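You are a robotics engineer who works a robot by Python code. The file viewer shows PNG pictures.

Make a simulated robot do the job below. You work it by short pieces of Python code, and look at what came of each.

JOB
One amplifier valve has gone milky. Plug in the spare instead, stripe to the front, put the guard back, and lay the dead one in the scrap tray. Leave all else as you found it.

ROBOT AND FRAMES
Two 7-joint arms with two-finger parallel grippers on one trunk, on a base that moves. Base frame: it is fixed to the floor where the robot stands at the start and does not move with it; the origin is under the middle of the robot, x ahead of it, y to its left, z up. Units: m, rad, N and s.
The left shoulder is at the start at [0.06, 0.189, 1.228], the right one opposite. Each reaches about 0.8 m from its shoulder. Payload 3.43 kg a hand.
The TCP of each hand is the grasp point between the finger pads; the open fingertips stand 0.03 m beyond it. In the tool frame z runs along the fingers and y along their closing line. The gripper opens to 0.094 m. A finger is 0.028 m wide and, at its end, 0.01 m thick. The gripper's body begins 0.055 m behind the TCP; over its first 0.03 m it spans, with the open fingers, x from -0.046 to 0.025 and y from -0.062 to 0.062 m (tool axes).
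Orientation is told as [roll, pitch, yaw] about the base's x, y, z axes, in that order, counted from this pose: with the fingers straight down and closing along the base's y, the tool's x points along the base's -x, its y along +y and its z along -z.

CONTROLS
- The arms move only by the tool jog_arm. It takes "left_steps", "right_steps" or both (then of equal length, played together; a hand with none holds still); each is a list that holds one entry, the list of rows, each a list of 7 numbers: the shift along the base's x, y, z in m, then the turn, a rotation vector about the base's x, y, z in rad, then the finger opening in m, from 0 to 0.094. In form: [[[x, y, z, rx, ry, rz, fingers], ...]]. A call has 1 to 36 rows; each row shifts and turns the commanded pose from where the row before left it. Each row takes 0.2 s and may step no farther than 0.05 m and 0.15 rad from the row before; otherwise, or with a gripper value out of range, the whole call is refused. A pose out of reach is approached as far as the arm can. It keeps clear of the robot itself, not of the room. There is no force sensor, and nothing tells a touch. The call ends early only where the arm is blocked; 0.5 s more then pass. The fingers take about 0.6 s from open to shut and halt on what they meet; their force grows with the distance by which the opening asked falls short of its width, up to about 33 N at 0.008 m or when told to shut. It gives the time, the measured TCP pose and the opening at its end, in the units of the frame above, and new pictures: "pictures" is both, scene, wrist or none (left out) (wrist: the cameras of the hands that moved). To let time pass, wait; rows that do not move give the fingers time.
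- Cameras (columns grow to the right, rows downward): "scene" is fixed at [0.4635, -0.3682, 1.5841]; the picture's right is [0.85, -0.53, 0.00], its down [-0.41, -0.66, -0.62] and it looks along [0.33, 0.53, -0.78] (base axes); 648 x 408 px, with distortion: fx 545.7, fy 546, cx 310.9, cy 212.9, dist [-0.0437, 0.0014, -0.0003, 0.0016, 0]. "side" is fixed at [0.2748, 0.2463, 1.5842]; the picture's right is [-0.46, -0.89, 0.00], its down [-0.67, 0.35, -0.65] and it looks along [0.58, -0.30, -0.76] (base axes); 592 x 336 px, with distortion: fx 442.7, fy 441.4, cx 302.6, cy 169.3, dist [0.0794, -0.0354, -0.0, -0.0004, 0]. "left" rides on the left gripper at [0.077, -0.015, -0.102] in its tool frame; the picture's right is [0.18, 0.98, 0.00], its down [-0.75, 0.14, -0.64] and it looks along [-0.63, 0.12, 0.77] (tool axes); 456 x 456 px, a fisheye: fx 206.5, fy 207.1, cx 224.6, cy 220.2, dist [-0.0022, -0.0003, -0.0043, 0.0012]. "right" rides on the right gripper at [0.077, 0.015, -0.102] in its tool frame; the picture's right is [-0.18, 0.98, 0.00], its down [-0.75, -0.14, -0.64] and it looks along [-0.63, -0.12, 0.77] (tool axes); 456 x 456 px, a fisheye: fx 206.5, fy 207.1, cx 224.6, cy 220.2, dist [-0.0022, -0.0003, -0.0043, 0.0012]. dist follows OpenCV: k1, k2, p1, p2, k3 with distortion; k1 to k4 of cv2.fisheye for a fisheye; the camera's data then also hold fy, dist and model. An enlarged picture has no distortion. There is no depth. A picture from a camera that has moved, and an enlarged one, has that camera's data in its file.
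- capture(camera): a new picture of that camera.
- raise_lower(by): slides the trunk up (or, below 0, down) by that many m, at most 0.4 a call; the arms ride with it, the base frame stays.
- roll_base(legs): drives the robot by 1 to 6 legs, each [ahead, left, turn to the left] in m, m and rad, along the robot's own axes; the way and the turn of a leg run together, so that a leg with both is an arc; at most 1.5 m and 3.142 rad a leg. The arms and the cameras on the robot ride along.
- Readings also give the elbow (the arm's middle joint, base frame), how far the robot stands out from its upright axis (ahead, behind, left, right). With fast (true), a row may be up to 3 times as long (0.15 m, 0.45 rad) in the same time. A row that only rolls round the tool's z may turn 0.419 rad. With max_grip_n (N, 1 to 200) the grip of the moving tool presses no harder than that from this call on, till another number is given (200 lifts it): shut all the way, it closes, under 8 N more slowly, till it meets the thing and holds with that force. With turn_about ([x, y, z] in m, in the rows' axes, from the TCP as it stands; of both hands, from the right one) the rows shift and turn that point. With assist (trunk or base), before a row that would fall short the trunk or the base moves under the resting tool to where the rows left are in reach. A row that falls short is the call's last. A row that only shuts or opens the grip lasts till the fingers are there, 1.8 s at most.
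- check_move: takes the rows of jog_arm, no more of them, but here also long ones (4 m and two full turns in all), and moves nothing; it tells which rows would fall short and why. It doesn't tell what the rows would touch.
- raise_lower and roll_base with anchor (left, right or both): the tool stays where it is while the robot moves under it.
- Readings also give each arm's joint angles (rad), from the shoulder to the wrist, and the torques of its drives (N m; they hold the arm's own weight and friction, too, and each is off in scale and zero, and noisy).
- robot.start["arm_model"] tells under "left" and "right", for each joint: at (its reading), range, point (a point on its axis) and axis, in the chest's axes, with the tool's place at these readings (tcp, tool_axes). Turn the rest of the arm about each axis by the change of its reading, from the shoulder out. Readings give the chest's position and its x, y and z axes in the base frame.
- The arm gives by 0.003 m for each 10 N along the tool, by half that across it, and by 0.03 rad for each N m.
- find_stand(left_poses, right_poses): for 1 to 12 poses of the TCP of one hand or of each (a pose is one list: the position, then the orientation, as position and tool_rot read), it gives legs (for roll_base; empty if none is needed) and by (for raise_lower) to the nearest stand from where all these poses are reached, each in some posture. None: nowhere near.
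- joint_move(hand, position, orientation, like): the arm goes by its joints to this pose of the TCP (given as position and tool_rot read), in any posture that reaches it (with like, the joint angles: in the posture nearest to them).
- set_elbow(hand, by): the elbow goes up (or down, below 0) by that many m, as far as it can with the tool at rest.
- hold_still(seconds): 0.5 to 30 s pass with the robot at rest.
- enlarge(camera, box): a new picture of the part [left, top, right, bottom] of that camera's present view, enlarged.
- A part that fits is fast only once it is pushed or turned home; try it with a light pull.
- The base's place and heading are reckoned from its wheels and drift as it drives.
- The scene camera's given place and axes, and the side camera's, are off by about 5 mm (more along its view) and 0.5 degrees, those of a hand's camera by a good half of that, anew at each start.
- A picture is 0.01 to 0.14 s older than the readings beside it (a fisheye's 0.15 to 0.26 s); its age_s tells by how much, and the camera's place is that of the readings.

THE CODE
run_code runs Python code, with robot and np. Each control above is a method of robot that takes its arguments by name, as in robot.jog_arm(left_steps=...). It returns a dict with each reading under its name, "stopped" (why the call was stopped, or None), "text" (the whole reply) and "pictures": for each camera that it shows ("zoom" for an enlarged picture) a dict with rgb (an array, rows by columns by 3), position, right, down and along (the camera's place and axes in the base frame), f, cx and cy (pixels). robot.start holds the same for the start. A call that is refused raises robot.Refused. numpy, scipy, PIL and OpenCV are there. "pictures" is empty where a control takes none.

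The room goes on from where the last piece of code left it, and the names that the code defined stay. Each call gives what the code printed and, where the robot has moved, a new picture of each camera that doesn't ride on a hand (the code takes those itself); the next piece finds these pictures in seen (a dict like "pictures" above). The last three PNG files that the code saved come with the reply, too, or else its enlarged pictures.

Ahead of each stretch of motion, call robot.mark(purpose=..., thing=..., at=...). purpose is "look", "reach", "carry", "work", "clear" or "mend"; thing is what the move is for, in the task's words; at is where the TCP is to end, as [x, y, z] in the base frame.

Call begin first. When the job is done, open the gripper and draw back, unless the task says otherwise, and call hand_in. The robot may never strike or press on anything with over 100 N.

Request:
begin()

```text
The code runs in /workdir/runs/start0.
time: 0.0
left_position: [0.3615, 0.195, 1.1053]
left_tool_rot: [0.003, -0.008, 0.002]
left_width: 0.0938
left_joint angles: [0.131, 0.14, 0.33, 2.101, 0.042, 0.565, -0.164]
left_joint torques: [0.18, -8.49, -6.93, -3.18, -0.09, 0.0, 0.04]
left_elbow: [0.1866, 0.2042, 1.5091]
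right_position: [0.3139, -0.1554, 1.01]
right_tool_rot: [-0.001, -0.011, 0.108]
right_width: 0.094
right_joint angles: [-0.253, 0.265, 0.483, 2.21, -0.155, 0.18, 0.298]
right_joint torques: [0.35, -8.65, -6.69, -1.19, -0.05, 0.08, 0.01]
right_elbow: [0.2318, -0.1437, 1.4735]
trunk travel left (down, up): [-0.8, 0.19]
robot x, y, heading: [0.0029, 0.0015, 0.004]
stands out: [0.407, 0.23, 0.257, 0.299]
chest position: [0.0016, -0.0323, 1.2308]
chest axes: [[1.0, 0.0, -0.0011], [0.0, 0.9997, 0.0258], [0.0011, -0.0258, 0.9997]]
at 0 s; pictures: scene, side
```

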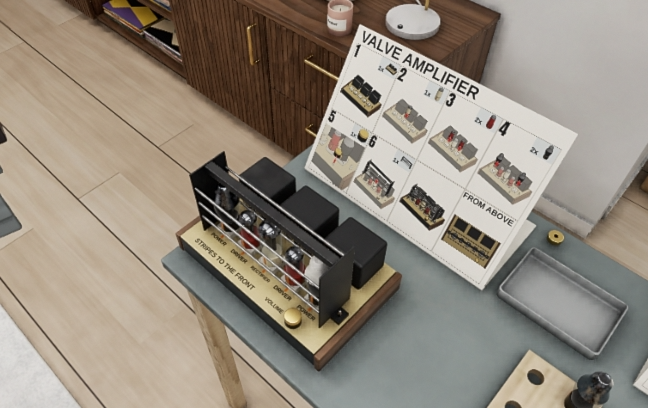

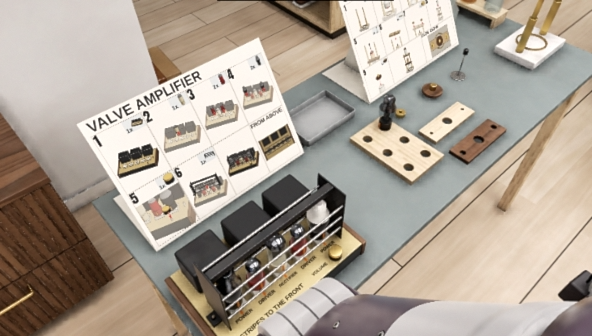

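```python
import os
from PIL import Image
print(robot.start.keys())
print(robot.start['text'])
print(robot.start['arm_model'])
def save(p,name):
    Image.fromarray(p['rgb']).save(name)
def zoom(cam,box,name=None):
    r=robot.enlarge(camera=cam,box=box)
    p=r['pictures']['zoom']
    if name: save(p,name)
    return p
z1=zoom('scene',[170,140,410,380],'z1.png')
z2=zoom('scene',[300,20,590,300],'z2.png')
z3=zoom('side',[160,160,380,336],'z3.png')
print({k:v for k,v in z1.items() if k!='rgb'}, z1['rgb'].shape)
```

```text
dict_keys(['stopped', 'text', 'time', 'left_position', 'left_tool_rot', 'left_width', 'left_joint angles', 'left_joint torques', 'left_elbow', 'right_position', 'right_tool_rot', 'right_width', 'right_joint angles', 'right_joint torques', 'right_elbow', 'trunk travel left (down, up)', 'robot x, y, heading', 'stands out', 'chest position', 'chest axes', 'pictures', 'arm_model'])
time: 0.0
left_position: [0.3615, 0.195, 1.1053]
left_tool_rot: [0.003, -0.008, 0.002]
left_width: 0.0938
left_joint angles: [0.131, 0.14, 0.33, 2.101, 0.042, 0.565, -0.164]
left_joint torques: [0.18, -8.49, -6.93, -3.18, -0.09, 0.0, 0.04]
left_elbow: [0.1866, 0.2042, 1.5091]
right_position: [0.3139, -0.1554, 1.01]
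right_tool_rot: [-0.001, -0.011, 0.108]
right_width: 0.094
right_joint angles: [-0.253, 0.265, 0.483, 2.21, -0.155, 0.18, 0.298]
right_joint torques: [0.35, -8.65, -6.69, -1.19, -0.05, 0.08, 0.01]
right_elbow: [0.2318, -0.1437, 1.4735]
trunk travel left (down, up): [-0.8, 0.19]
robot x, y, heading: [0.0029, 0.0015, 0.004]
stands out: [0.407, 0.23, 0.257, 0.299]
chest position: [0.0016, -0.0323, 1.2308]
chest axes: [[1.0, 0.0, -0.0011], [0.0, 0.9997, 0.0258], [0.0011, -0.0258, 0.9997]]
{'left': {'at': [0.1302, 0.13963, 0.32952, 2.10085, 0.04171, 0.56636, -0.16336], 'range': [[-2.25147, 2.25147], [-0.31416, 2.70526], [-0.45379, 1.65806], [0.03491, 2.56563], [-2.86234, 2.86234], [-2.00713, 0.95993], [-3.00197, 3.00197]], 'point': [[0.0588, 0.2178, -0.1088], [0.0587, 0.2203, -0.0088], [0.0804, 0.2273, 0.1483], [0.1822, 0.2438, 0.2739], [0.2576, 0.2523, 0.2197], [0.3564, 0.2612, 0.0649], [0.3571, 0.2579, -0.005]], 'axis': [[-0.0011, 0.0258, 0.9997], [-0.1298, 0.9912, -0.0257], [-0.1298, 0.9912, -0.0257], [-0.1298, 0.9912, -0.0257], [-0.5373, -0.0485, 0.842], [-0.1644, 0.9852, -0.0481], [-0.0096, 0.0472, 0.9988]], 'slides': [False, False, False, False, False, False, False], 'tcp': [0.3584, 0.2515, -0.1399], 'tool_axes': [[-1.0, -0.0022, -0.0095], [-0.0017, 0.9989, -0.0472], [0.0096, -0.0472, -0.9988]]}, 'right': {'at': [-0.25255, 0.26581, 0.48381, 2.20924, -0.15446, 0.18012, 0.29845], 'range': [[-2.25147, 2.25147], [-0.31416, 2.70526], [-0.45379, 1.65806], [0.03491, 2.56563], [-2.86234, 2.86234], [-2.00713, 0.95993], [-3.00197, 3.00197]], 'point': [[0.0588, -0.1598, -0.0991], [0.0587, -0.1572, 0.0009], [0.0989, -0.1428, 0.1538], [0.2281, -0.1071, 0.2456], [0.2765, -0.0967, 0.1666], [0.309, -0.093, -0.0144], [0.3099, -0.0966, -0.0843]], 'axis': [[0.0011, -0.0258, -0.9997], [-0.2498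, 0.968, -0.0252], [-0.2498, 0.968, -0.0252], [-0.2498, 0.968, -0.0252], [0.177, 0.02, -0.984], [-0.3934, 0.9179, -0.0521], [0.0125, -0.0513, -0.9986]], 'slides': [False, False, False, False, False, False, False], 'tcp': [0.3116, -0.1035, -0.2191], 'tool_axes': [[-0.9943, -0.1061, -0.0069], [-0.1056, 0.993, -0.0523], [0.0125, -0.0513, -0.9986]]}}
{'position': array([ 0.4635, -0.3682,  1.5841]), 'right': array([ 0.8481, -0.5298,  0.    ]), 'down': array([-0.414 , -0.6628, -0.624 ]), 'along': array([ 0.3306,  0.5292, -0.7814]), 'f': 927.2, 'cx': 360.2, 'cy': 124.3, 'age_s': 0.02} (411, 648, 3)
at 0 s; pictures: z1.png, z2.png, z3.png
```

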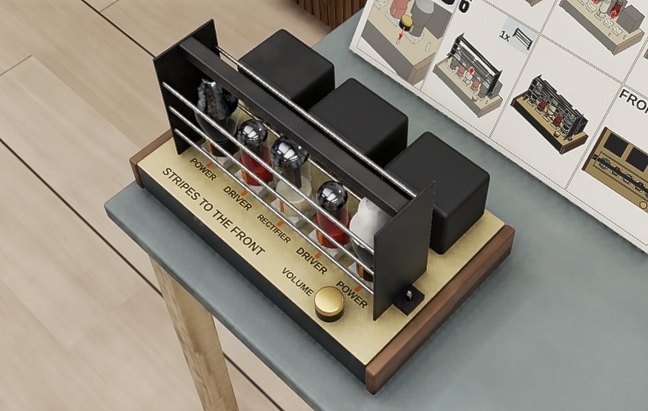

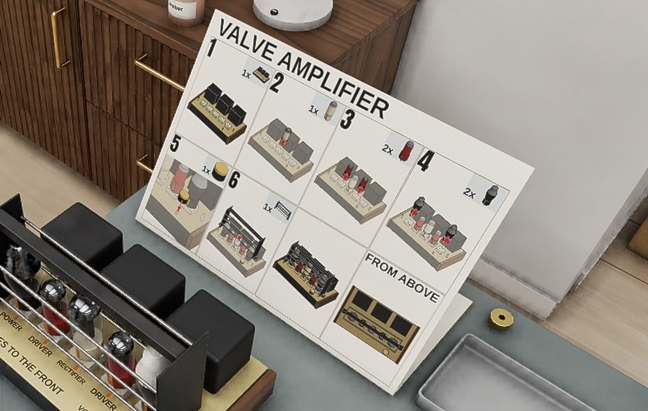

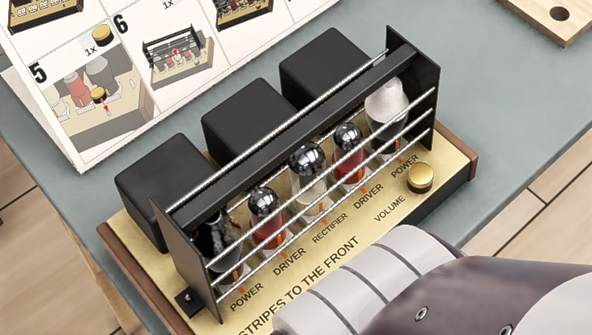

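```python
z1=zoom('scene',[280,240,390,340],'z1.png')
z2=zoom('side',[340,70,480,190],'z2.png')
z3=zoom('side',[180,260,290,336],'z3.png')
```

```text
at 0 s; pictures: z1.png, z2.png, z3.png
```

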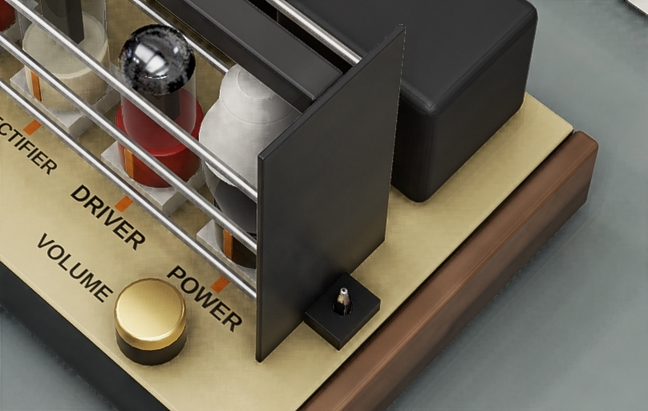

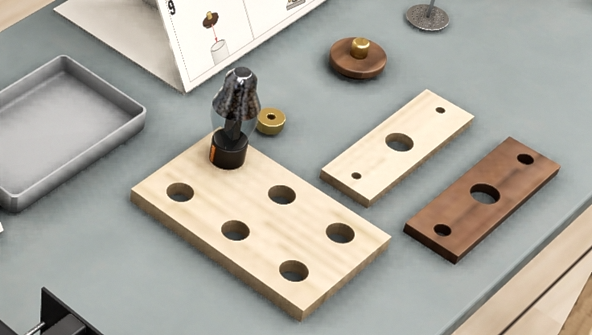

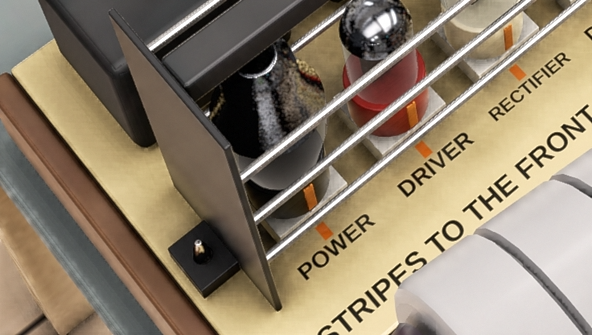

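```python
z1=zoom('scene',[345,140,455,235],'z1.png')
z2=zoom('scene',[420,180,530,280],'z2.png')
z3=zoom('scene',[500,330,648,408],'z3.png')
```

```text
at 0 s; pictures: z1.png, z2.png, z3.png
```

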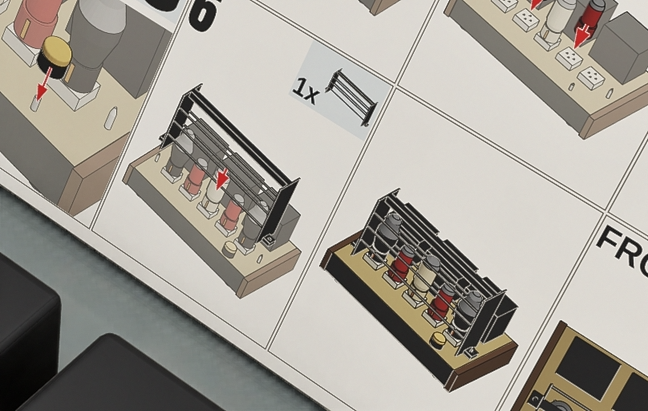

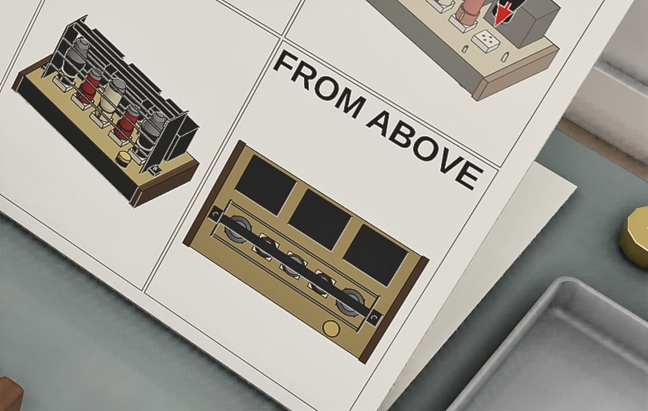

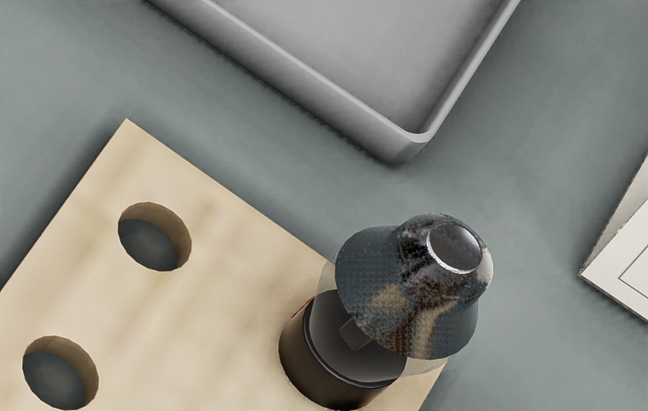

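```python
pl=robot.capture(camera='left')['pictures']['left']; save(pl,'l.png')
pr=robot.capture(camera='right')['pictures']['right']; save(pr,'r.png')
print({k:v for k,v in pl.items() if k!='rgb'})
print({k:v for k,v in robot.start['pictures']['scene'].items() if k!='rgb'})
z3=zoom('side',[355,85,425,145],'z3.png')
```

```text
{'position': array([0.2824, 0.1792, 1.2068]), 'right': array([-0.1866,  0.9825,  0.0037]), 'down': array([0.7484, 0.1397, 0.6483]), 'along': array([ 0.6364,  0.1238, -0.7613]), 'f': 206.5, 'cx': 224.6, 'cy': 220.2, 'fy': 207.1, 'dist': array([-0.0022, -0.0003, -0.0043,  0.0012]), 'model': 'fisheye', 'age_s': 0.235}
{'position': array([ 0.4635, -0.3682,  1.5841]), 'right': array([ 0.8481, -0.5298,  0.    ]), 'down': array([-0.414 , -0.6628, -0.624 ]), 'along': array([ 0.3306,  0.5292, -0.7814]), 'f': 545.7, 'cx': 310.9, 'cy': 212.9, 'fy': 546.0, 'dist': array([-0.0437,  0.0014, -0.0003,  0.0016,  0.    ]), 'model': 'radial', 'age_s': 0.02}
at 0 s; pictures: l.png, r.png, z3.png
```

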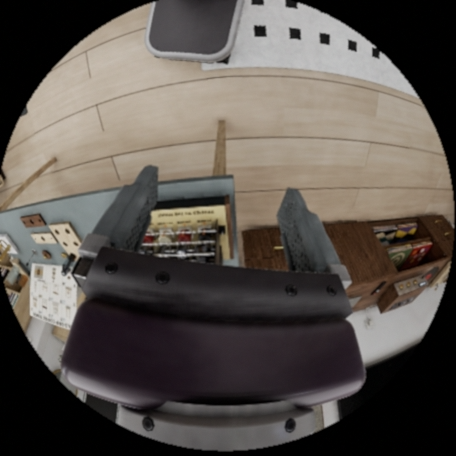

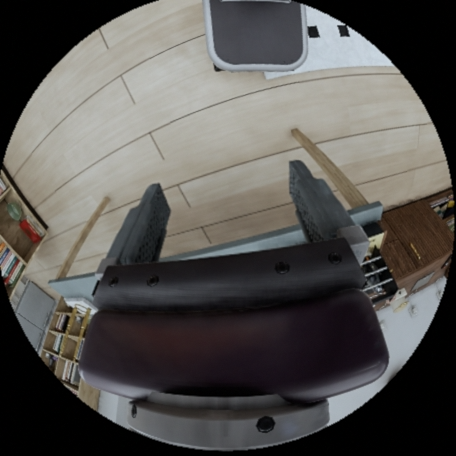

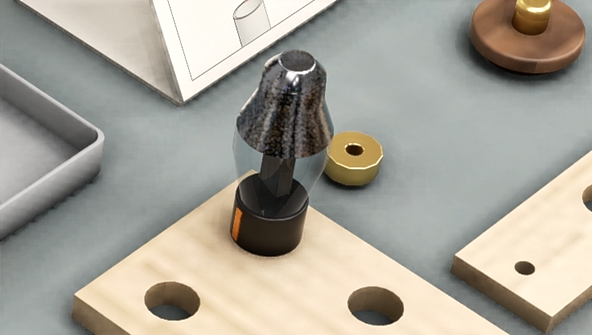

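```python
import cv2
from scipy.spatial.transform import Rotation as Rot
def ray(p,uv):
    u,v=uv
    if 'dist' in p and p.get('model') is not None:
        K=np.array([[p['f'],0,p['cx']],[0,p.get('fy',p['f']),p['cy']],[0,0,1.]])
        pt=np.array([[[u,v]]],float)
        if p['model']=='fisheye':
            xd=(u-p['cx'])/p['f']; yd=(v-p['cy'])/p['fy']; td=np.hypot(xd,yd); k=p['dist']; t=td
            for _ in range(20):
                t=td/(1+k[0]*t**2+k[1]*t**4+k[2]*t**6+k[3]*t**8)
            s=np.sin(t)/max(td,1e-9)
            d=p['right']*xd*s+p['down']*yd*s+p['along']*np.cos(t)
            return np.array(p['position']),d/np.linalg.norm(d)
        x,y=cv2.undistortPoints(pt,K,np.array(p['dist'],float))[0,0]
    else:
        x=(u-p['cx'])/p['f']; y=(v-p['cy'])/p.get('fy',p['f'])
    d=p['right']*x+p['down']*y+p['along']
    return np.array(p['position']),d/np.linalg.norm(d)
def proj(p,X):
    X=np.asarray(X,float)-p['position']
    x,y,z=X@p['right'],X@p['down'],X@p['along']
    if p.get('model')=='fisheye':
        r=np.hypot(x,y); t=np.arctan2(r,z); k=p['dist']; td=t*(1+k[0]*t**2+k[1]*t**4+k[2]*t**6+k[3]*t**8)
        return np.array([p['cx']+p['f']*td*x/max(r,1e-9),p['cy']+p['fy']*td*y/max(r,1e-9)])
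    x,y=x/z,y/z
    if p.get('model')=='radial':
        k1,k2,p1,p2,k3=p['dist']; r2=x*x+y*y; s=1+k1*r2+k2*r2**2+k3*r2**3
        x,y=x*s+2*p1*x*y+p2*(r2+2*x*x), y*s+p1*(r2+2*y*y)+2*p2*x*y
    return np.array([p['cx']+p['f']*x,p['cy']+p.get('fy',p['f'])*y])
def tri(*obs):
    A=np.zeros((3,3));b=np.zeros(3);R=[]
    for p,uv in obs:
        o,d=ray(p,uv);M=np.eye(3)-np.outer(d,d);A+=M;b+=M@o;R.append((o,M))
    X=np.linalg.solve(A,b)
    return X,[round(float(np.linalg.norm(M@(X-o))),4) for o,M in R]
def onz(p,uv,z):
    o,d=ray(p,uv); return o+d*(z-o[2])/d[2]
np.set_printoptions(precision=4,suppress=True)
S0=robot.start['pictures']['scene']; D0=robot.start['pictures']['side']
def big(p,name,k=2):
    im=Image.fromarray(p['rgb']); im=im.resize((im.width*k,im.height*k),Image.LANCZOS); im.save(name)
sA=zoom('scene',[170,140,300,260]); big(sA,'z1.png')
sB=zoom('scene',[275,220,410,380]); big(sB,'z2.png')
dA=zoom('side',[270,160,380,270]); big(dA,'z3.png')
```

```text
at 0 s; pictures: z1.png, z2.png, z3.png
```

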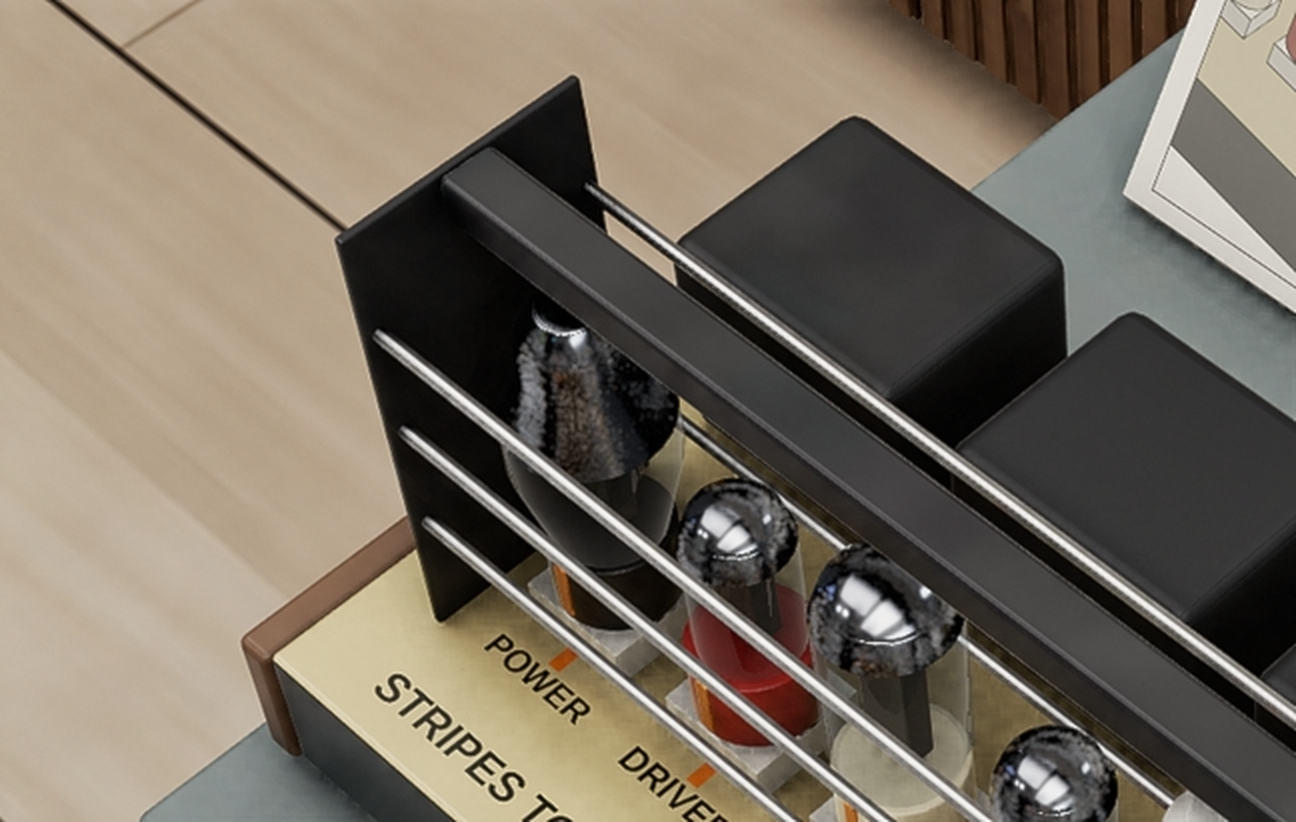

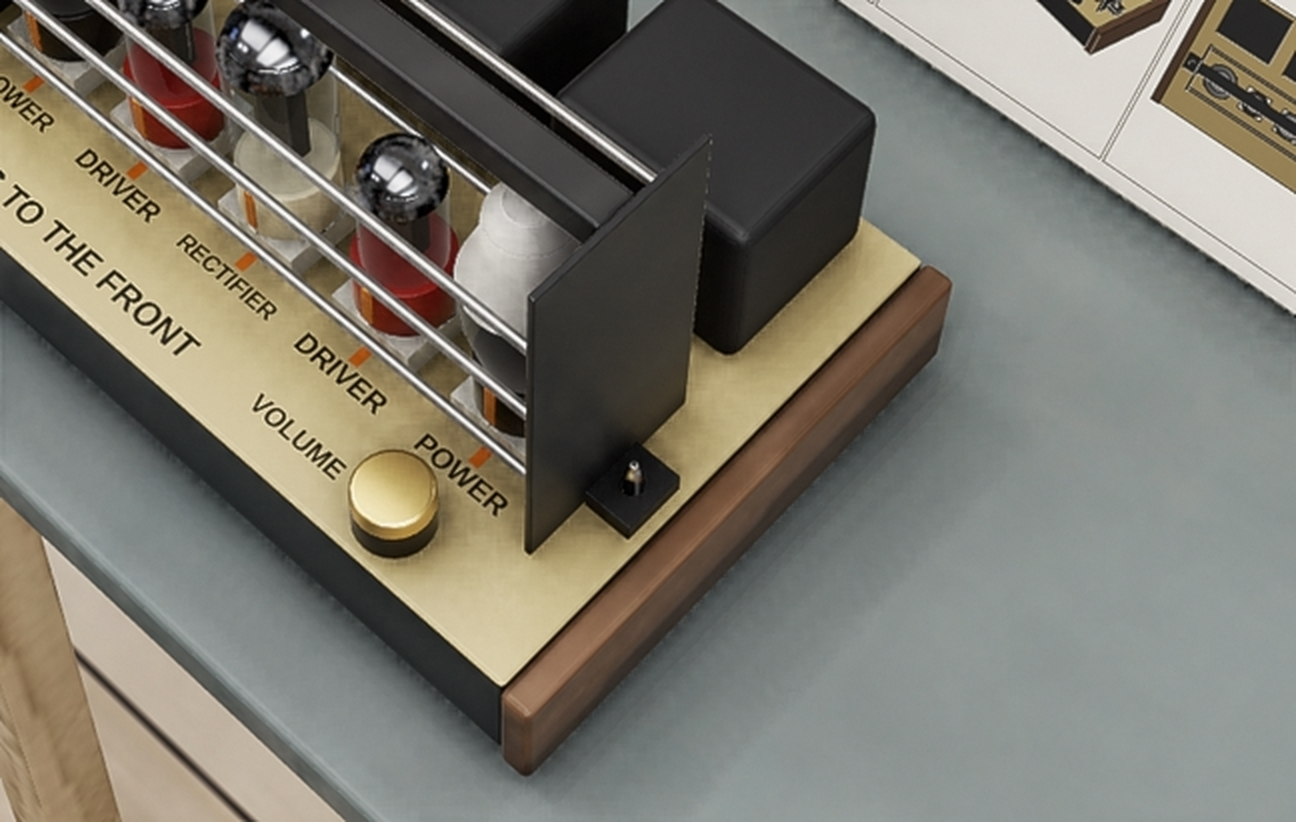

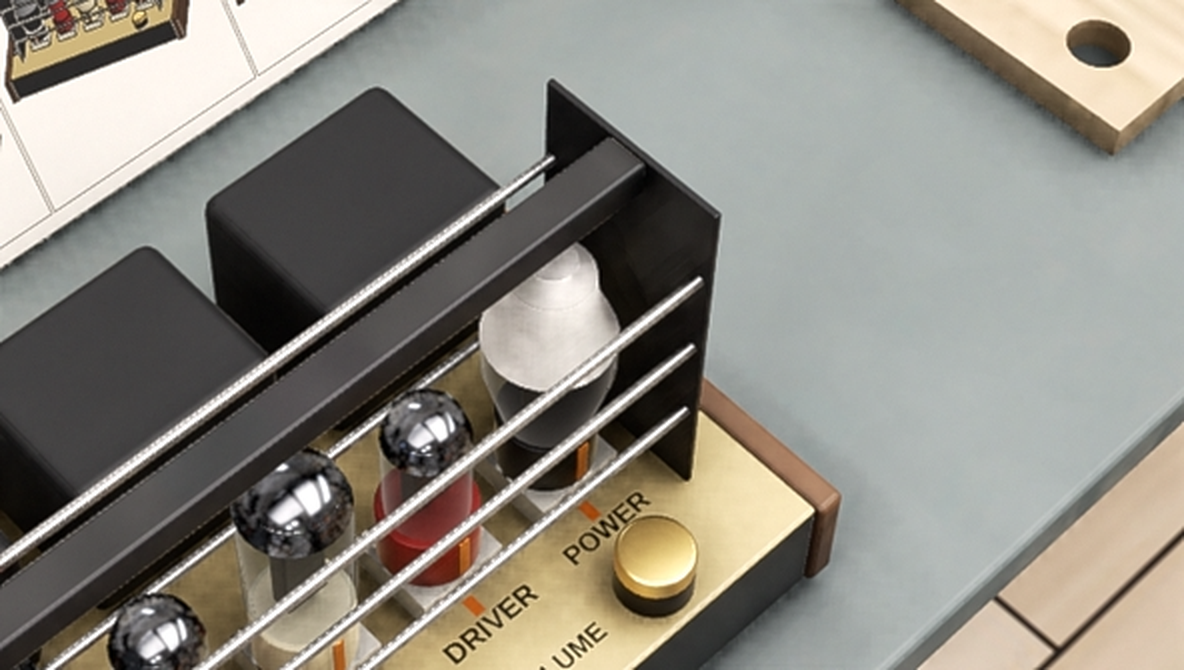

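```python
dB=zoom('side',[160,220,290,336]); big(dB,'z1.png')
sC=zoom('scene',[480,230,648,408]); big(sC,'z2.png')
dC=zoom('side',[285,80,455,190]); big(dC,'z3.png')
```

```text
at 0 s; pictures: z1.png, z2.png, z3.png
```

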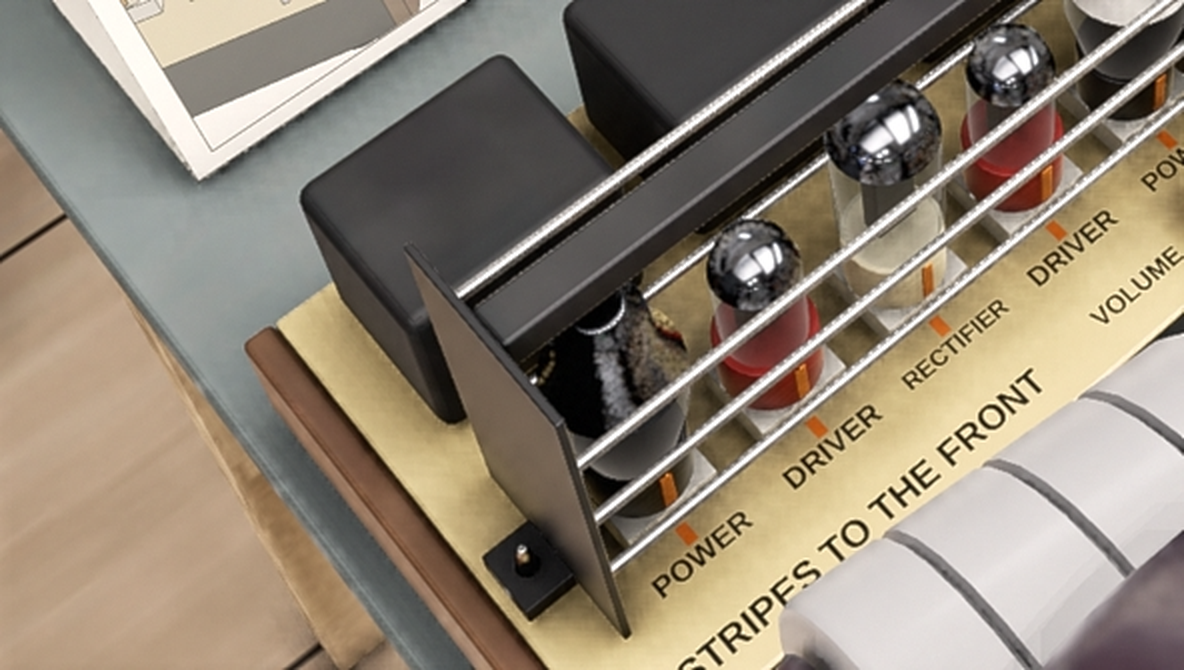

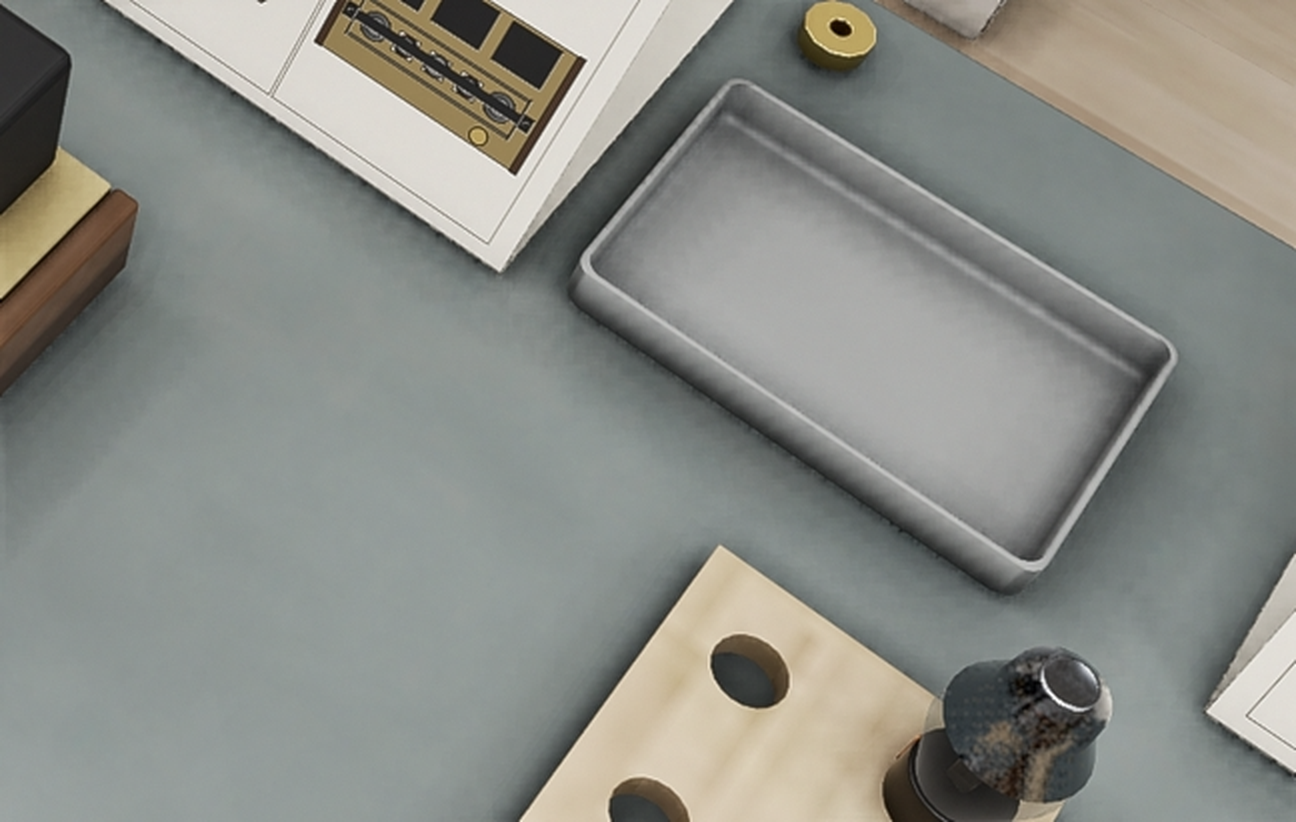

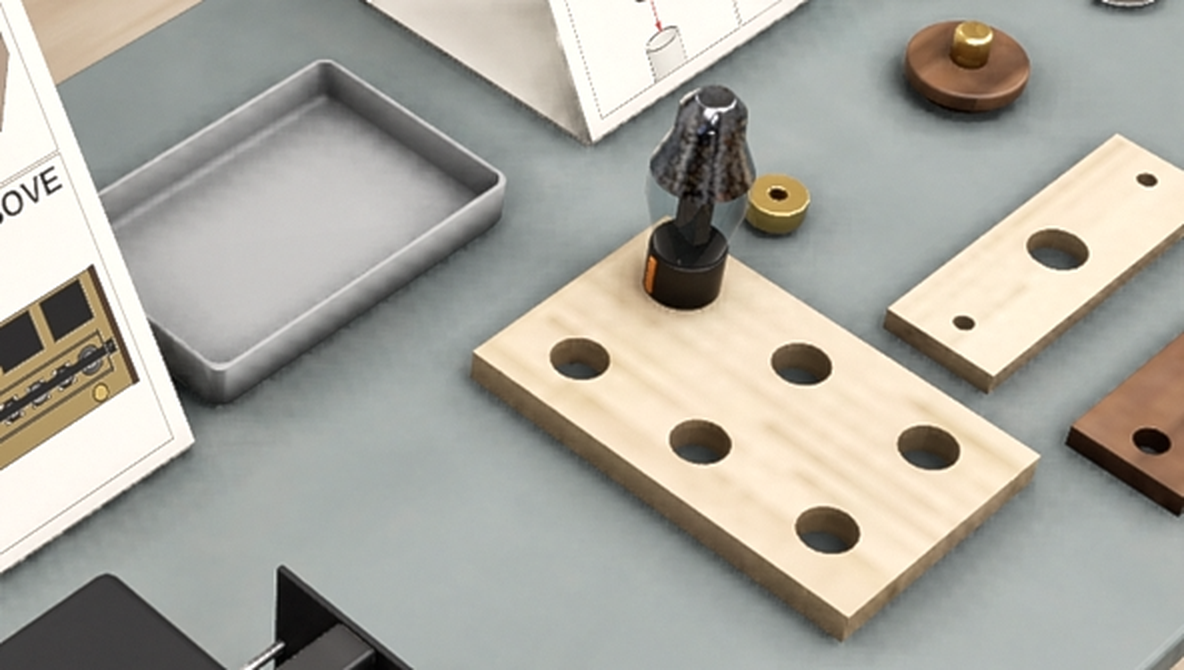

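```python
def h(u,v,k=2): return ((u+0.5)/k-0.5,(v+0.5)/k-0.5)
F={
 'gL_front_top':((sA,h(338,240)),(dB,h(560,424))),
 'gL_back_top':((sA,h(575,76)),(dB,h(409,243))),
 'gL_front_bot':((sA,h(440,622)),(dB,h(627,637))),
 'gR_front_top':((sB,h(531,297)),(dA,h(718,214))),
 'gR_back_top':((sB,h(709,136)),(dA,h(552,80))),
 'gR_front_bot':((sB,h(529,552)),(dA,h(688,479))),
 'markPL':((sA,h(563,659)),(dB,h(686,533))),
 'markDL':((sA,h(702,774)),(dB,h(817,427))),
 'markRect':((sB,h(245,262)),(dB,h(940,325))),
 'markDR':((sB,h(360,357)),(dA,h(474,605))),
 'markPR':((sB,h(480,457)),(dA,h(589,511))),
 'knob':((sB,h(393,488)),(dA,h(657,550))),
 'deckFR':((sB,h(501,685)),(dA,h(815,511))),
 'cheek_bot':((sB,h(521,773)),(dA,h(815,577))),
 'rack_corner':((sC,h(720,545)),(dC,h(472,351))),
 'rack_h1':((sC,h(750,671)),(dC,h(580,358))),
 'spare_top':((sC,h(1071,682)),(dC,h(715,96))),
 'tray_c1':((sC,h(586,265)),(dC,h(215,367))),
 'tray_c2':((sC,h(1033,568)),(dC,h(502,179))),
 'tray_c3':((sC,h(1174,352)),(dC,h(324,62))),
 'card_c':((sC,h(500,272)),(dC,h(193,443))),
 'card2_c':((sC,h(1206,712)),(dC,h(592,143))),
}
P={}
for k,o in F.items():
    P[k],e=tri(*o); print(k,P[k],e)
```

```text
gL_front_top [0.6037 0.2218 0.9526] [0.0056, 0.0056]
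gL_back_top [0.6733 0.2401 0.9527] [0.0058, 0.0058]
gL_front_bot [0.6044 0.222  0.8053] [0.0059, 0.0059]
gR_front_top [ 0.6759 -0.0448  0.9528] [0.0048, 0.0048]
gR_back_top [ 0.7455 -0.0268  0.9517] [0.0052, 0.0052]
gR_front_bot [ 0.6765 -0.0454  0.8059] [0.0053, 0.0053]
markPL [0.6261 0.1936 0.8063] [0.0058, 0.0058]
markDL [0.6398 0.1426 0.8063] [0.0059, 0.0059]
markRect [0.6533 0.0916 0.8066] [0.0054, 0.0054]
markDR [0.6673 0.0409 0.8061] [0.0054, 0.0054]
markPR [ 0.6811 -0.0097  0.8056] [0.0053, 0.0053]
knob [ 0.6471 -0.0148  0.8275] [0.0053, 0.0053]
deckFR [ 0.6465 -0.0769  0.8051] [0.0053, 0.0053]
cheek_bot [ 0.6491 -0.0846  0.7519] [0.0055, 0.0055]
rack_corner [ 0.9545 -0.2404  0.7618] [0.0055, 0.0055]
rack_h1 [ 0.9286 -0.2788  0.7628] [0.0054, 0.0054]
spare_top [ 0.9471 -0.3433  0.8687] [0.0048, 0.0048]
tray_c1 [ 0.9905 -0.1338  0.7696] [0.0058, 0.0058]
tray_c2 [ 1.0362 -0.3056  0.7696] [0.0054, 0.0054]
tray_c3 [ 1.1498 -0.2762  0.7675] [0.0063, 0.0063]
card_c [ 0.9717 -0.1132  0.7508] [0.0063, 0.0063]
card2_c [ 1.0584 -0.371   0.7488] [0.0059, 0.0059]
at 0 s; pictures: none, as the robot has not moved
```

```python
lA=zoom('left',[140,170,250,275]); big(lA,'z1.png')
sD=zoom('scene',[545,350,648,408]); big(sD,'z2.png')
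dD=zoom('side',[355,88,420,138]); big(dD,'z3.png')
print({k:v for k,v in lA.items() if k!='rgb'})
```

```text
{'position': array([0.2824, 0.1792, 1.2068]), 'right': array([-0.1866,  0.9825,  0.0037]), 'down': array([0.7484, 0.1397, 0.6483]), 'along': array([ 0.6364,  0.1238, -0.7613]), 'f': 796.5, 'cx': 355.2, 'cy': 217.9, 'age_s': 0.235}
at 0 s; pictures: z1.png, z2.png, z3.png
```

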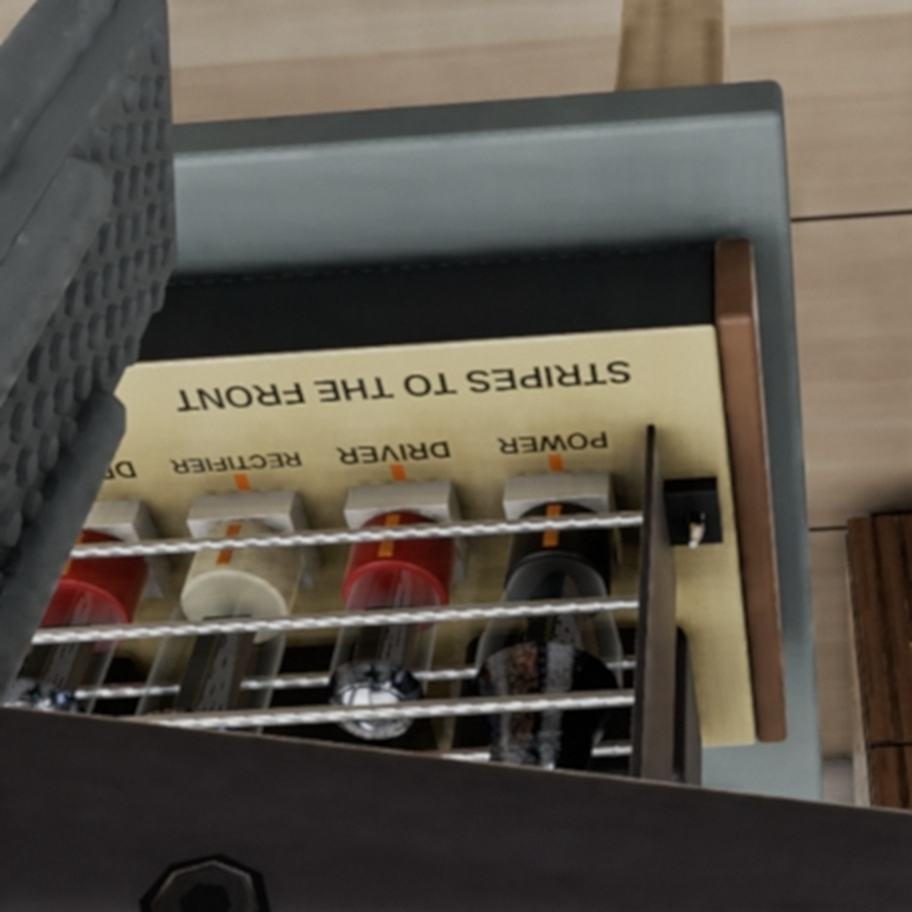

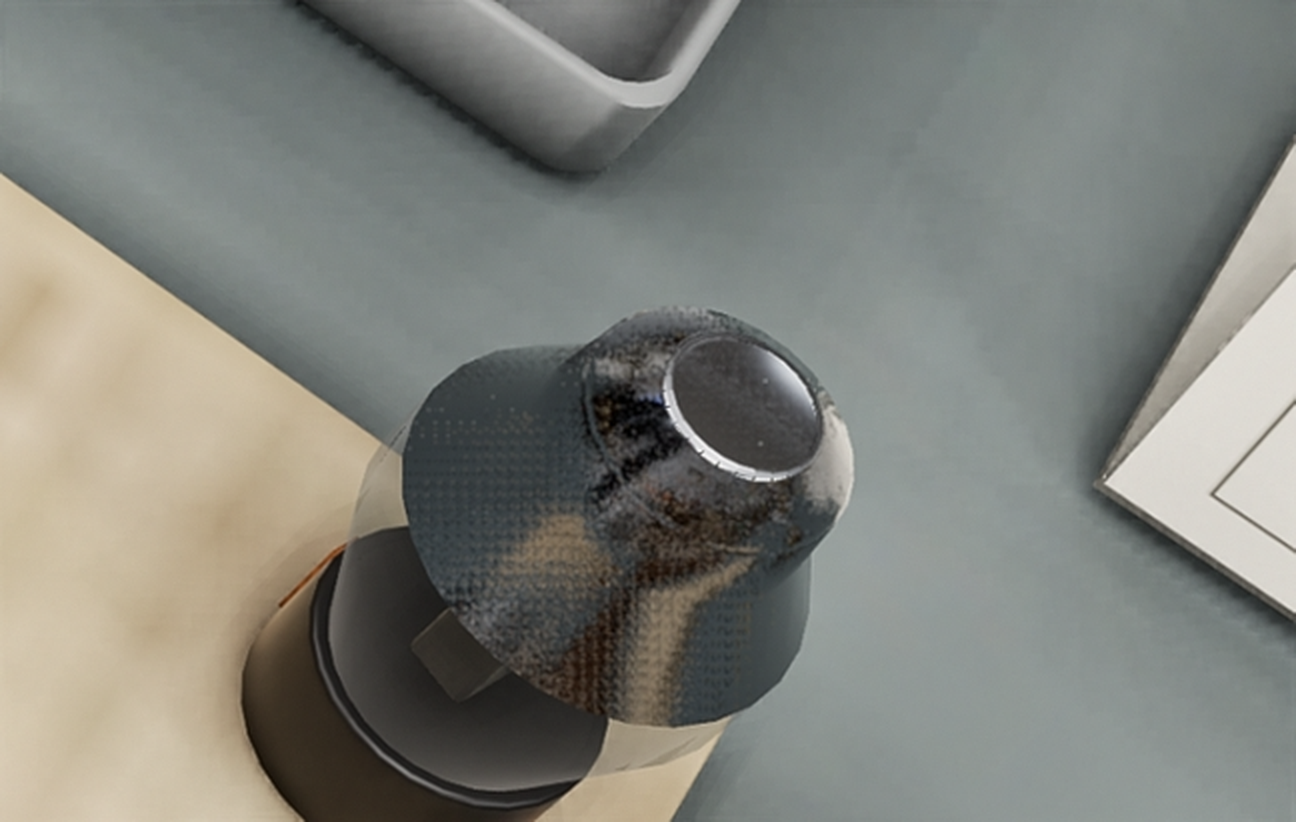

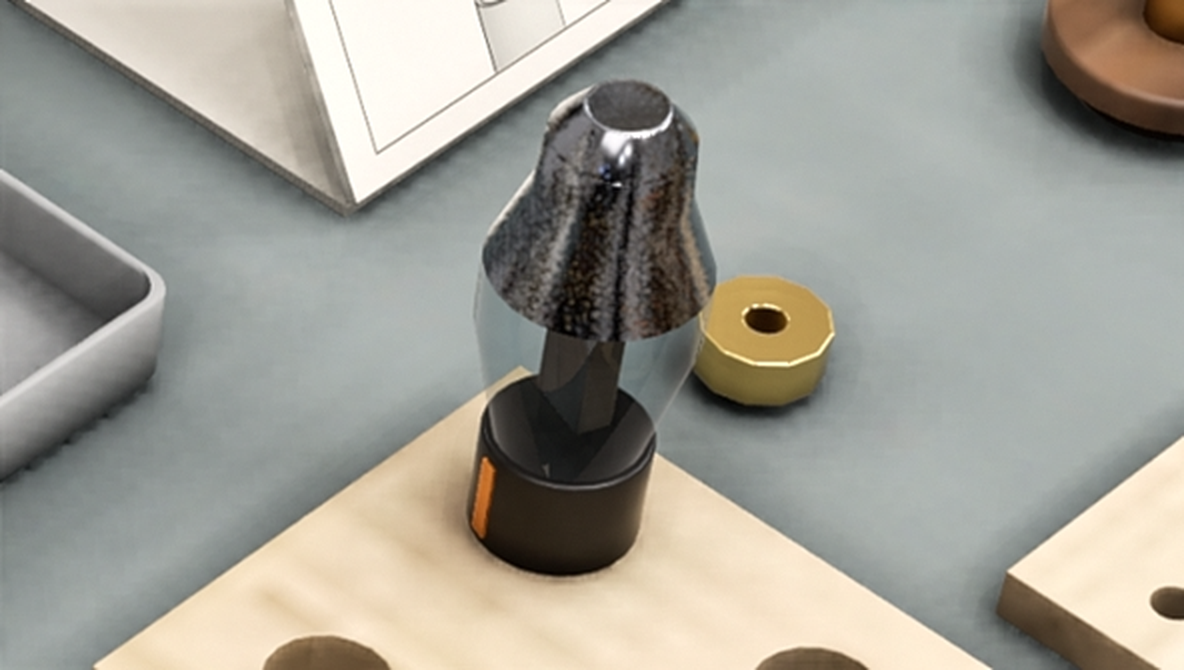

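```python
from scipy.optimize import least_squares
for p in (sA,sB,sC,sD,S0): p['cam']='scene'
for p in (dA,dB,dC,dD,D0): p['cam']='side'
for p in (lA,pl): p['cam']='left0'
F={k:list(v) for k,v in F.items()}
F['markPL'].append((lA,h(556,462)));F['markDL'].append((lA,h(398,472)));F['markRect'].append((lA,h(242,482)))
F['gL_front_bot'].append((lA,h(651,426)))
F['deckFL']=[(sA,h(274,657)),(lA,h(714,325))]
F['pinL']=[(dB,h(522,547)),(lA,h(694,544))]
F['deckBL']=[(dB,h(276,325)),(lA,h(756,742))]
F['spare_top']=[(sD,h(745,404)),(dD,h(628,105))]
F['card2_c']=[(sD,h(1098,486)),(dD,h(351,210))]
def corr(p,c):
    q=dict(p); R=Rot.from_rotvec(c[3:6]).as_matrix()
    q['position']=np.array(p['position'])+c[:3]
    for k in('right','down','along'): q[k]=R@np.array(p[k])
    return q
names=list(F); cams=['scene','side','left0']
sig={'scene':(0.005,0.0087),'side':(0.005,0.0087),'left0':(0.003,0.006)}
levels=[['gL_front_top','gL_back_top','gR_front_top','gR_back_top'],['gL_front_bot','gR_front_bot','markPL','markDL','markRect','markDR','markPR','deckFR','deckFL','deckBL'],['card_c','card2_c','cheek_bot'],['rack_corner','rack_h1']]
lsig=[0.0005,0.0003,0.001,0.0003]
def res(x):
    C={c:x[6*i:6*i+6] for i,c in enumerate(cams)}; X=dict(zip(names,x[18:].reshape(-1,3)));r=[]
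    for k in names:
        for p,uv in F[k]:
            r+=list((proj(corr(p,C[p['cam']]),X[k])-uv)/0.8)
    for c in cams: r+=list(C[c][:3]/sig[c][0])+list(C[c][3:]/sig[c][1])
    for L,s in zip(levels,lsig):
        z=np.array([X[k][2] for k in L]); r+=list((z-z.mean())/s)
    for a,b in(('gL_front_top','gL_front_bot'),('gR_front_top','gR_front_bot')): r+=list((X[a]-X[b])[:2]/0.0007)
    return np.array(r)
x0=np.r_[np.zeros(18),np.concatenate([tri(*F[k])[0] for k in names])]
s=least_squares(res,x0); C={c:s.x[6*i:6*i+6] for i,c in enumerate(cams)}; P=dict(zip(names,s.x[18:].reshape(-1,3)))
print(C,s.cost)
cov=np.linalg.inv(s.jac.T@s.jac); print(np.sqrt(np.diag(cov))[18:21])
d=P['markPL']-P['markPR']; d2=P['deckFL']-P['deckFR']; print(np.degrees(np.arctan2(-d[0],d[1])),np.degrees(np.arctan2(-d2[0],d2[1])))
YAW=np.arctan2(-d2[0],d2[1]); U=np.array([np.cos(YAW),np.sin(YAW),0]);V=np.array([-U[1],U[0],0]);Z=np.array([0,0,1.])
def uvz(X): return np.array([X@U,X@V,X[2]])
for k in names: print(k,P[k],uvz(P[k]))
```

```text
{'scene': array([ 0.0014,  0.002 , -0.0015,  0.0019,  0.0048,  0.0049]), 'side': array([ 0.0042,  0.0011,  0.0033,  0.    , -0.0035, -0.0015]), 'left0': array([-0.002 , -0.0011, -0.0007, -0.0001,  0.0035, -0.0028])} 8.369932149572387
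[0.0036 0.0032 0.0048]
15.142203290395424 15.103031335912126
gL_front_top [0.6027 0.2211 0.9602] [0.6395 0.0565 0.9602]
gL_back_top [0.6713 0.2394 0.9604] [0.7105 0.0562 0.9604]
gL_front_bot [0.6029 0.221  0.8156] [0.6397 0.0563 0.8156]
gR_front_top [ 0.6745 -0.0432  0.9603] [ 0.64   -0.2175  0.9603]
gR_back_top [ 0.7429 -0.0252  0.9601] [ 0.7107 -0.2179  0.9601]
gR_front_bot [ 0.6747 -0.0435  0.8156] [ 0.64   -0.2178  0.8156]
markPL [0.6246 0.1931 0.8156] [0.6533 0.0237 0.8156]
markDL [0.6382 0.1427 0.8156] [ 0.6534 -0.0285  0.8156]
markRect [0.6518 0.0923 0.8156] [ 0.6533 -0.0807  0.8156]
markDR [0.6655 0.0418 0.8156] [ 0.6534 -0.133   0.8156]
markPR [ 0.6791 -0.0083  0.8155] [ 0.6535 -0.185   0.8155]
knob [ 0.6456 -0.0134  0.8368] [ 0.6198 -0.1812  0.8368]
deckFR [ 0.645  -0.075   0.8155] [ 0.6032 -0.2404  0.8155]
cheek_bot [ 0.6475 -0.0825  0.7627] [ 0.6036 -0.2484  0.7627]
rack_corner [ 0.9473 -0.2354  0.7756] [ 0.8533 -0.4741  0.7756]
rack_h1 [ 0.9224 -0.2734  0.7756] [ 0.8193 -0.5042  0.7756]
spare_top [ 0.9401 -0.337   0.8806] [ 0.8198 -0.5703  0.8806]
tray_c1 [ 0.9831 -0.1302  0.7825] [ 0.9152 -0.3818  0.7825]
tray_c2 [ 1.0274 -0.2992  0.7836] [ 0.9139 -0.5565  0.7836]
tray_c3 [ 1.1386 -0.2699  0.782 ] [ 1.0289 -0.5572  0.782 ]
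card_c [ 0.9651 -0.1098  0.7633] [ 0.9031 -0.3575  0.7633]
card2_c [ 1.0491 -0.3628  0.7627] [ 0.9184 -0.6237  0.7627]
deckFL [0.5618 0.2332 0.8154] [0.6032 0.0787 0.8154]
pinL [0.635  0.2402 0.8345] [0.6757 0.0665 0.8345]
deckBL [0.7528 0.2858 0.8155] [0.8013 0.0798 0.8155]
at 0 s; pictures: none, as the robot has not moved
```

```python
def W(u,v,z): return U*u+V*v+Z*z
def cc(p): return corr(p,C[p['cam']])
def onplane(p,uv,n,dv):
    o,d=ray(p,uv); return o+d*(dv-o@n)/(d@n)
def T(*obs):
    X,e=tri(*[(cc(p),uv) for p,uv in obs]); return uvz(X),e
print('bar R top front',T((sB,h(596,226)),(dA,h(643,163))))
print('bar R top back',T((sB,h(632,190)),(dA,h(611,137))))
print('bar L top front',uvz(onplane(cc(sA),h(444,178),V,0.0548)),uvz(onplane(cc(sA),h(490,146),V,0.0548)), 'bottom',uvz(onplane(cc(sA),h(452,218),V,0.0548)))
for n,uv in(('rod1',(377,336)),('rod2',(403,432)),('rod3',(427,522)),('rodback',(588,186))): print(n,uvz(onplane(cc(sA),h(*uv),V,0.0548)))
print('trafo R back-left top',T((sB,h(680,-8)),(dB,h(0,0))) if 0 else '')
print('trafo R back-right top',T((sB,h(872,112)),(dA,h(378,88))))
print('trafo R front-right top',uvz(onz(cc(sB),h(742,240),0.885)),'bottom',uvz(onz(cc(sB),h(730,354),0.8155)))
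print('pinR',uvz(onplane(cc(sB),h(634,463),U,0.6754)))
print('tab top',[uvz(onz(cc(sB),h(*a),0.8235)) for a in((586,494),(628,528),(679,481))], uvz(onz(cc(sB),h(628,540),0.8155)))
print('drivertop',T((sB,h(402,160)),(dA,h(426,418))))
print('milky top',uvz(onplane(cc(dA),h(562,259),U,0.6754)))
print('table front edge',uvz(onz(cc(sB),h(200,668),0.7627)),uvz(onz(cc(dA),h(1000,556),0.7627)),'corner',uvz(onz(cc(lA),h(785,112),0.7627)))
print('stripe top',T((sD,h(340,548)),(dD,h(488,461))),'bot',T((sD,h(281,606)),(dD,h(478,535))))
for a in((700,441),(827,529),(801,363),(928,447),(580,358)): print('hole',uvz(onz(cc(dC),h(*a),0.7756)))
print('hole dia',np.linalg.norm(onz(cc(dC),h(795,529),0.7756)-onz(cc(dC),h(860,529),0.7756)))
print('nut',uvz(onz(cc(dD),h(766,320),0.775)))
print('card top corners',T((S0,(360,25)),(D0,(77,123))),T((S0,(577,134)),(D0,(259,38))))
print('card2 top',uvz(onplane(cc(D0),(340,0),V,-0.6237)))
def overlay(p,curves,name,k=2,pts=()):
    im=cv2.resize(p['rgb'],None,fx=k,fy=k,interpolation=cv2.INTER_CUBIC).copy()
    for cv_ in curves:
        q=np.array([(proj(p,X)+0.5)*k-0.5 for X in cv_])
        cv2.polylines(im,[np.round(q*16).astype(np.int32)],False,(0,255,0),1,cv2.LINE_AA,4)
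    for X in pts:
        q=(proj(p,X)+0.5)*k-0.5; cv2.drawMarker(im,tuple(int(round(a)) for a in q),(255,0,255),cv2.MARKER_CROSS,10,1)
    Image.fromarray(im).save(name)
def ring(c,r,ax=Z,n=49):
    a=np.cross(ax,[1,0.3,0.1]);a/=np.linalg.norm(a);b=np.cross(ax,a)
    return [c+r*(a*np.cos(t)+b*np.sin(t)) for t in np.linspace(0,2*np.pi,n)]
prof=[(0,0.016),(0.024,0.016),(0.056,0.021),(0.064,0.02),(0.088,0.0135),(0.105,0.007)]
sp=W(0.8196,-0.5703,0.7756)
cur=[ring(sp+Z*a,r) for a,r in prof]
overlay(cc(sD),cur,'z1.png');overlay(cc(dD),cur,'z2.png')
```

```text
bar R top front (array([ 0.6683, -0.2149,  0.9602]), [0.0003, 0.0003])
bar R top back (array([ 0.6823, -0.2148,  0.9608]), [0.0004, 0.0004])
bar L top front [0.669  0.0548 0.959 ] [0.6829 0.0548 0.9591] bottom [0.6687 0.0548 0.9457]
rod1 [0.642  0.0548 0.9263]
rod2 [0.6423 0.0548 0.8908]
rod3 [0.6425 0.0548 0.8555]
rodback [0.7075 0.0548 0.9265]
trafo R back-left top 
trafo R back-right top (array([ 0.7944, -0.2178,  0.8844]), [0.0006, 0.0006])
trafo R front-right top [ 0.7318 -0.2186  0.885 ] bottom [ 0.734  -0.2178  0.8155]
pinR [ 0.6754 -0.2279  0.836 ]
tab top [array([ 0.663 , -0.2201,  0.8235]), array([ 0.6632, -0.2368,  0.8235]), array([ 0.6855, -0.2378,  0.8235])] [ 0.6634 -0.237   0.8155]
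drivertop (array([ 0.6755, -0.1328,  0.9007]), [0.0006, 0.0006])
milky top [ 0.6754 -0.1892  0.9292]
table front edge [ 0.5602 -0.1517  0.7627] [ 0.5653 -0.3019  0.7627] corner [0.5613 0.1047 0.7627]
stripe top (array([ 0.825 , -0.5538,  0.7976]), [0.0005, 0.0005]) bot (array([ 0.8245, -0.5538,  0.7785]), [0.0002, 0.0002])
hole [ 0.7532 -0.5049  0.7756]
hole [ 0.6871 -0.5052  0.7756]
hole [ 0.7538 -0.5713  0.7756]
hole [ 0.6874 -0.5715  0.7756]
hole [ 0.8193 -0.5045  0.7756]
hole dia 0.026087955010065493
nut [ 0.829  -0.6486  0.775 ]
card top corners (array([1.0516, 0.0627, 1.0273]), [0.0007, 0.0007]) (array([ 1.05  , -0.3561,  1.0274]), [0.0009, 0.0009])
card2 top [ 1.0567 -0.6237  1.016 ]
at 0 s; pictures: z1.png, z2.png
```

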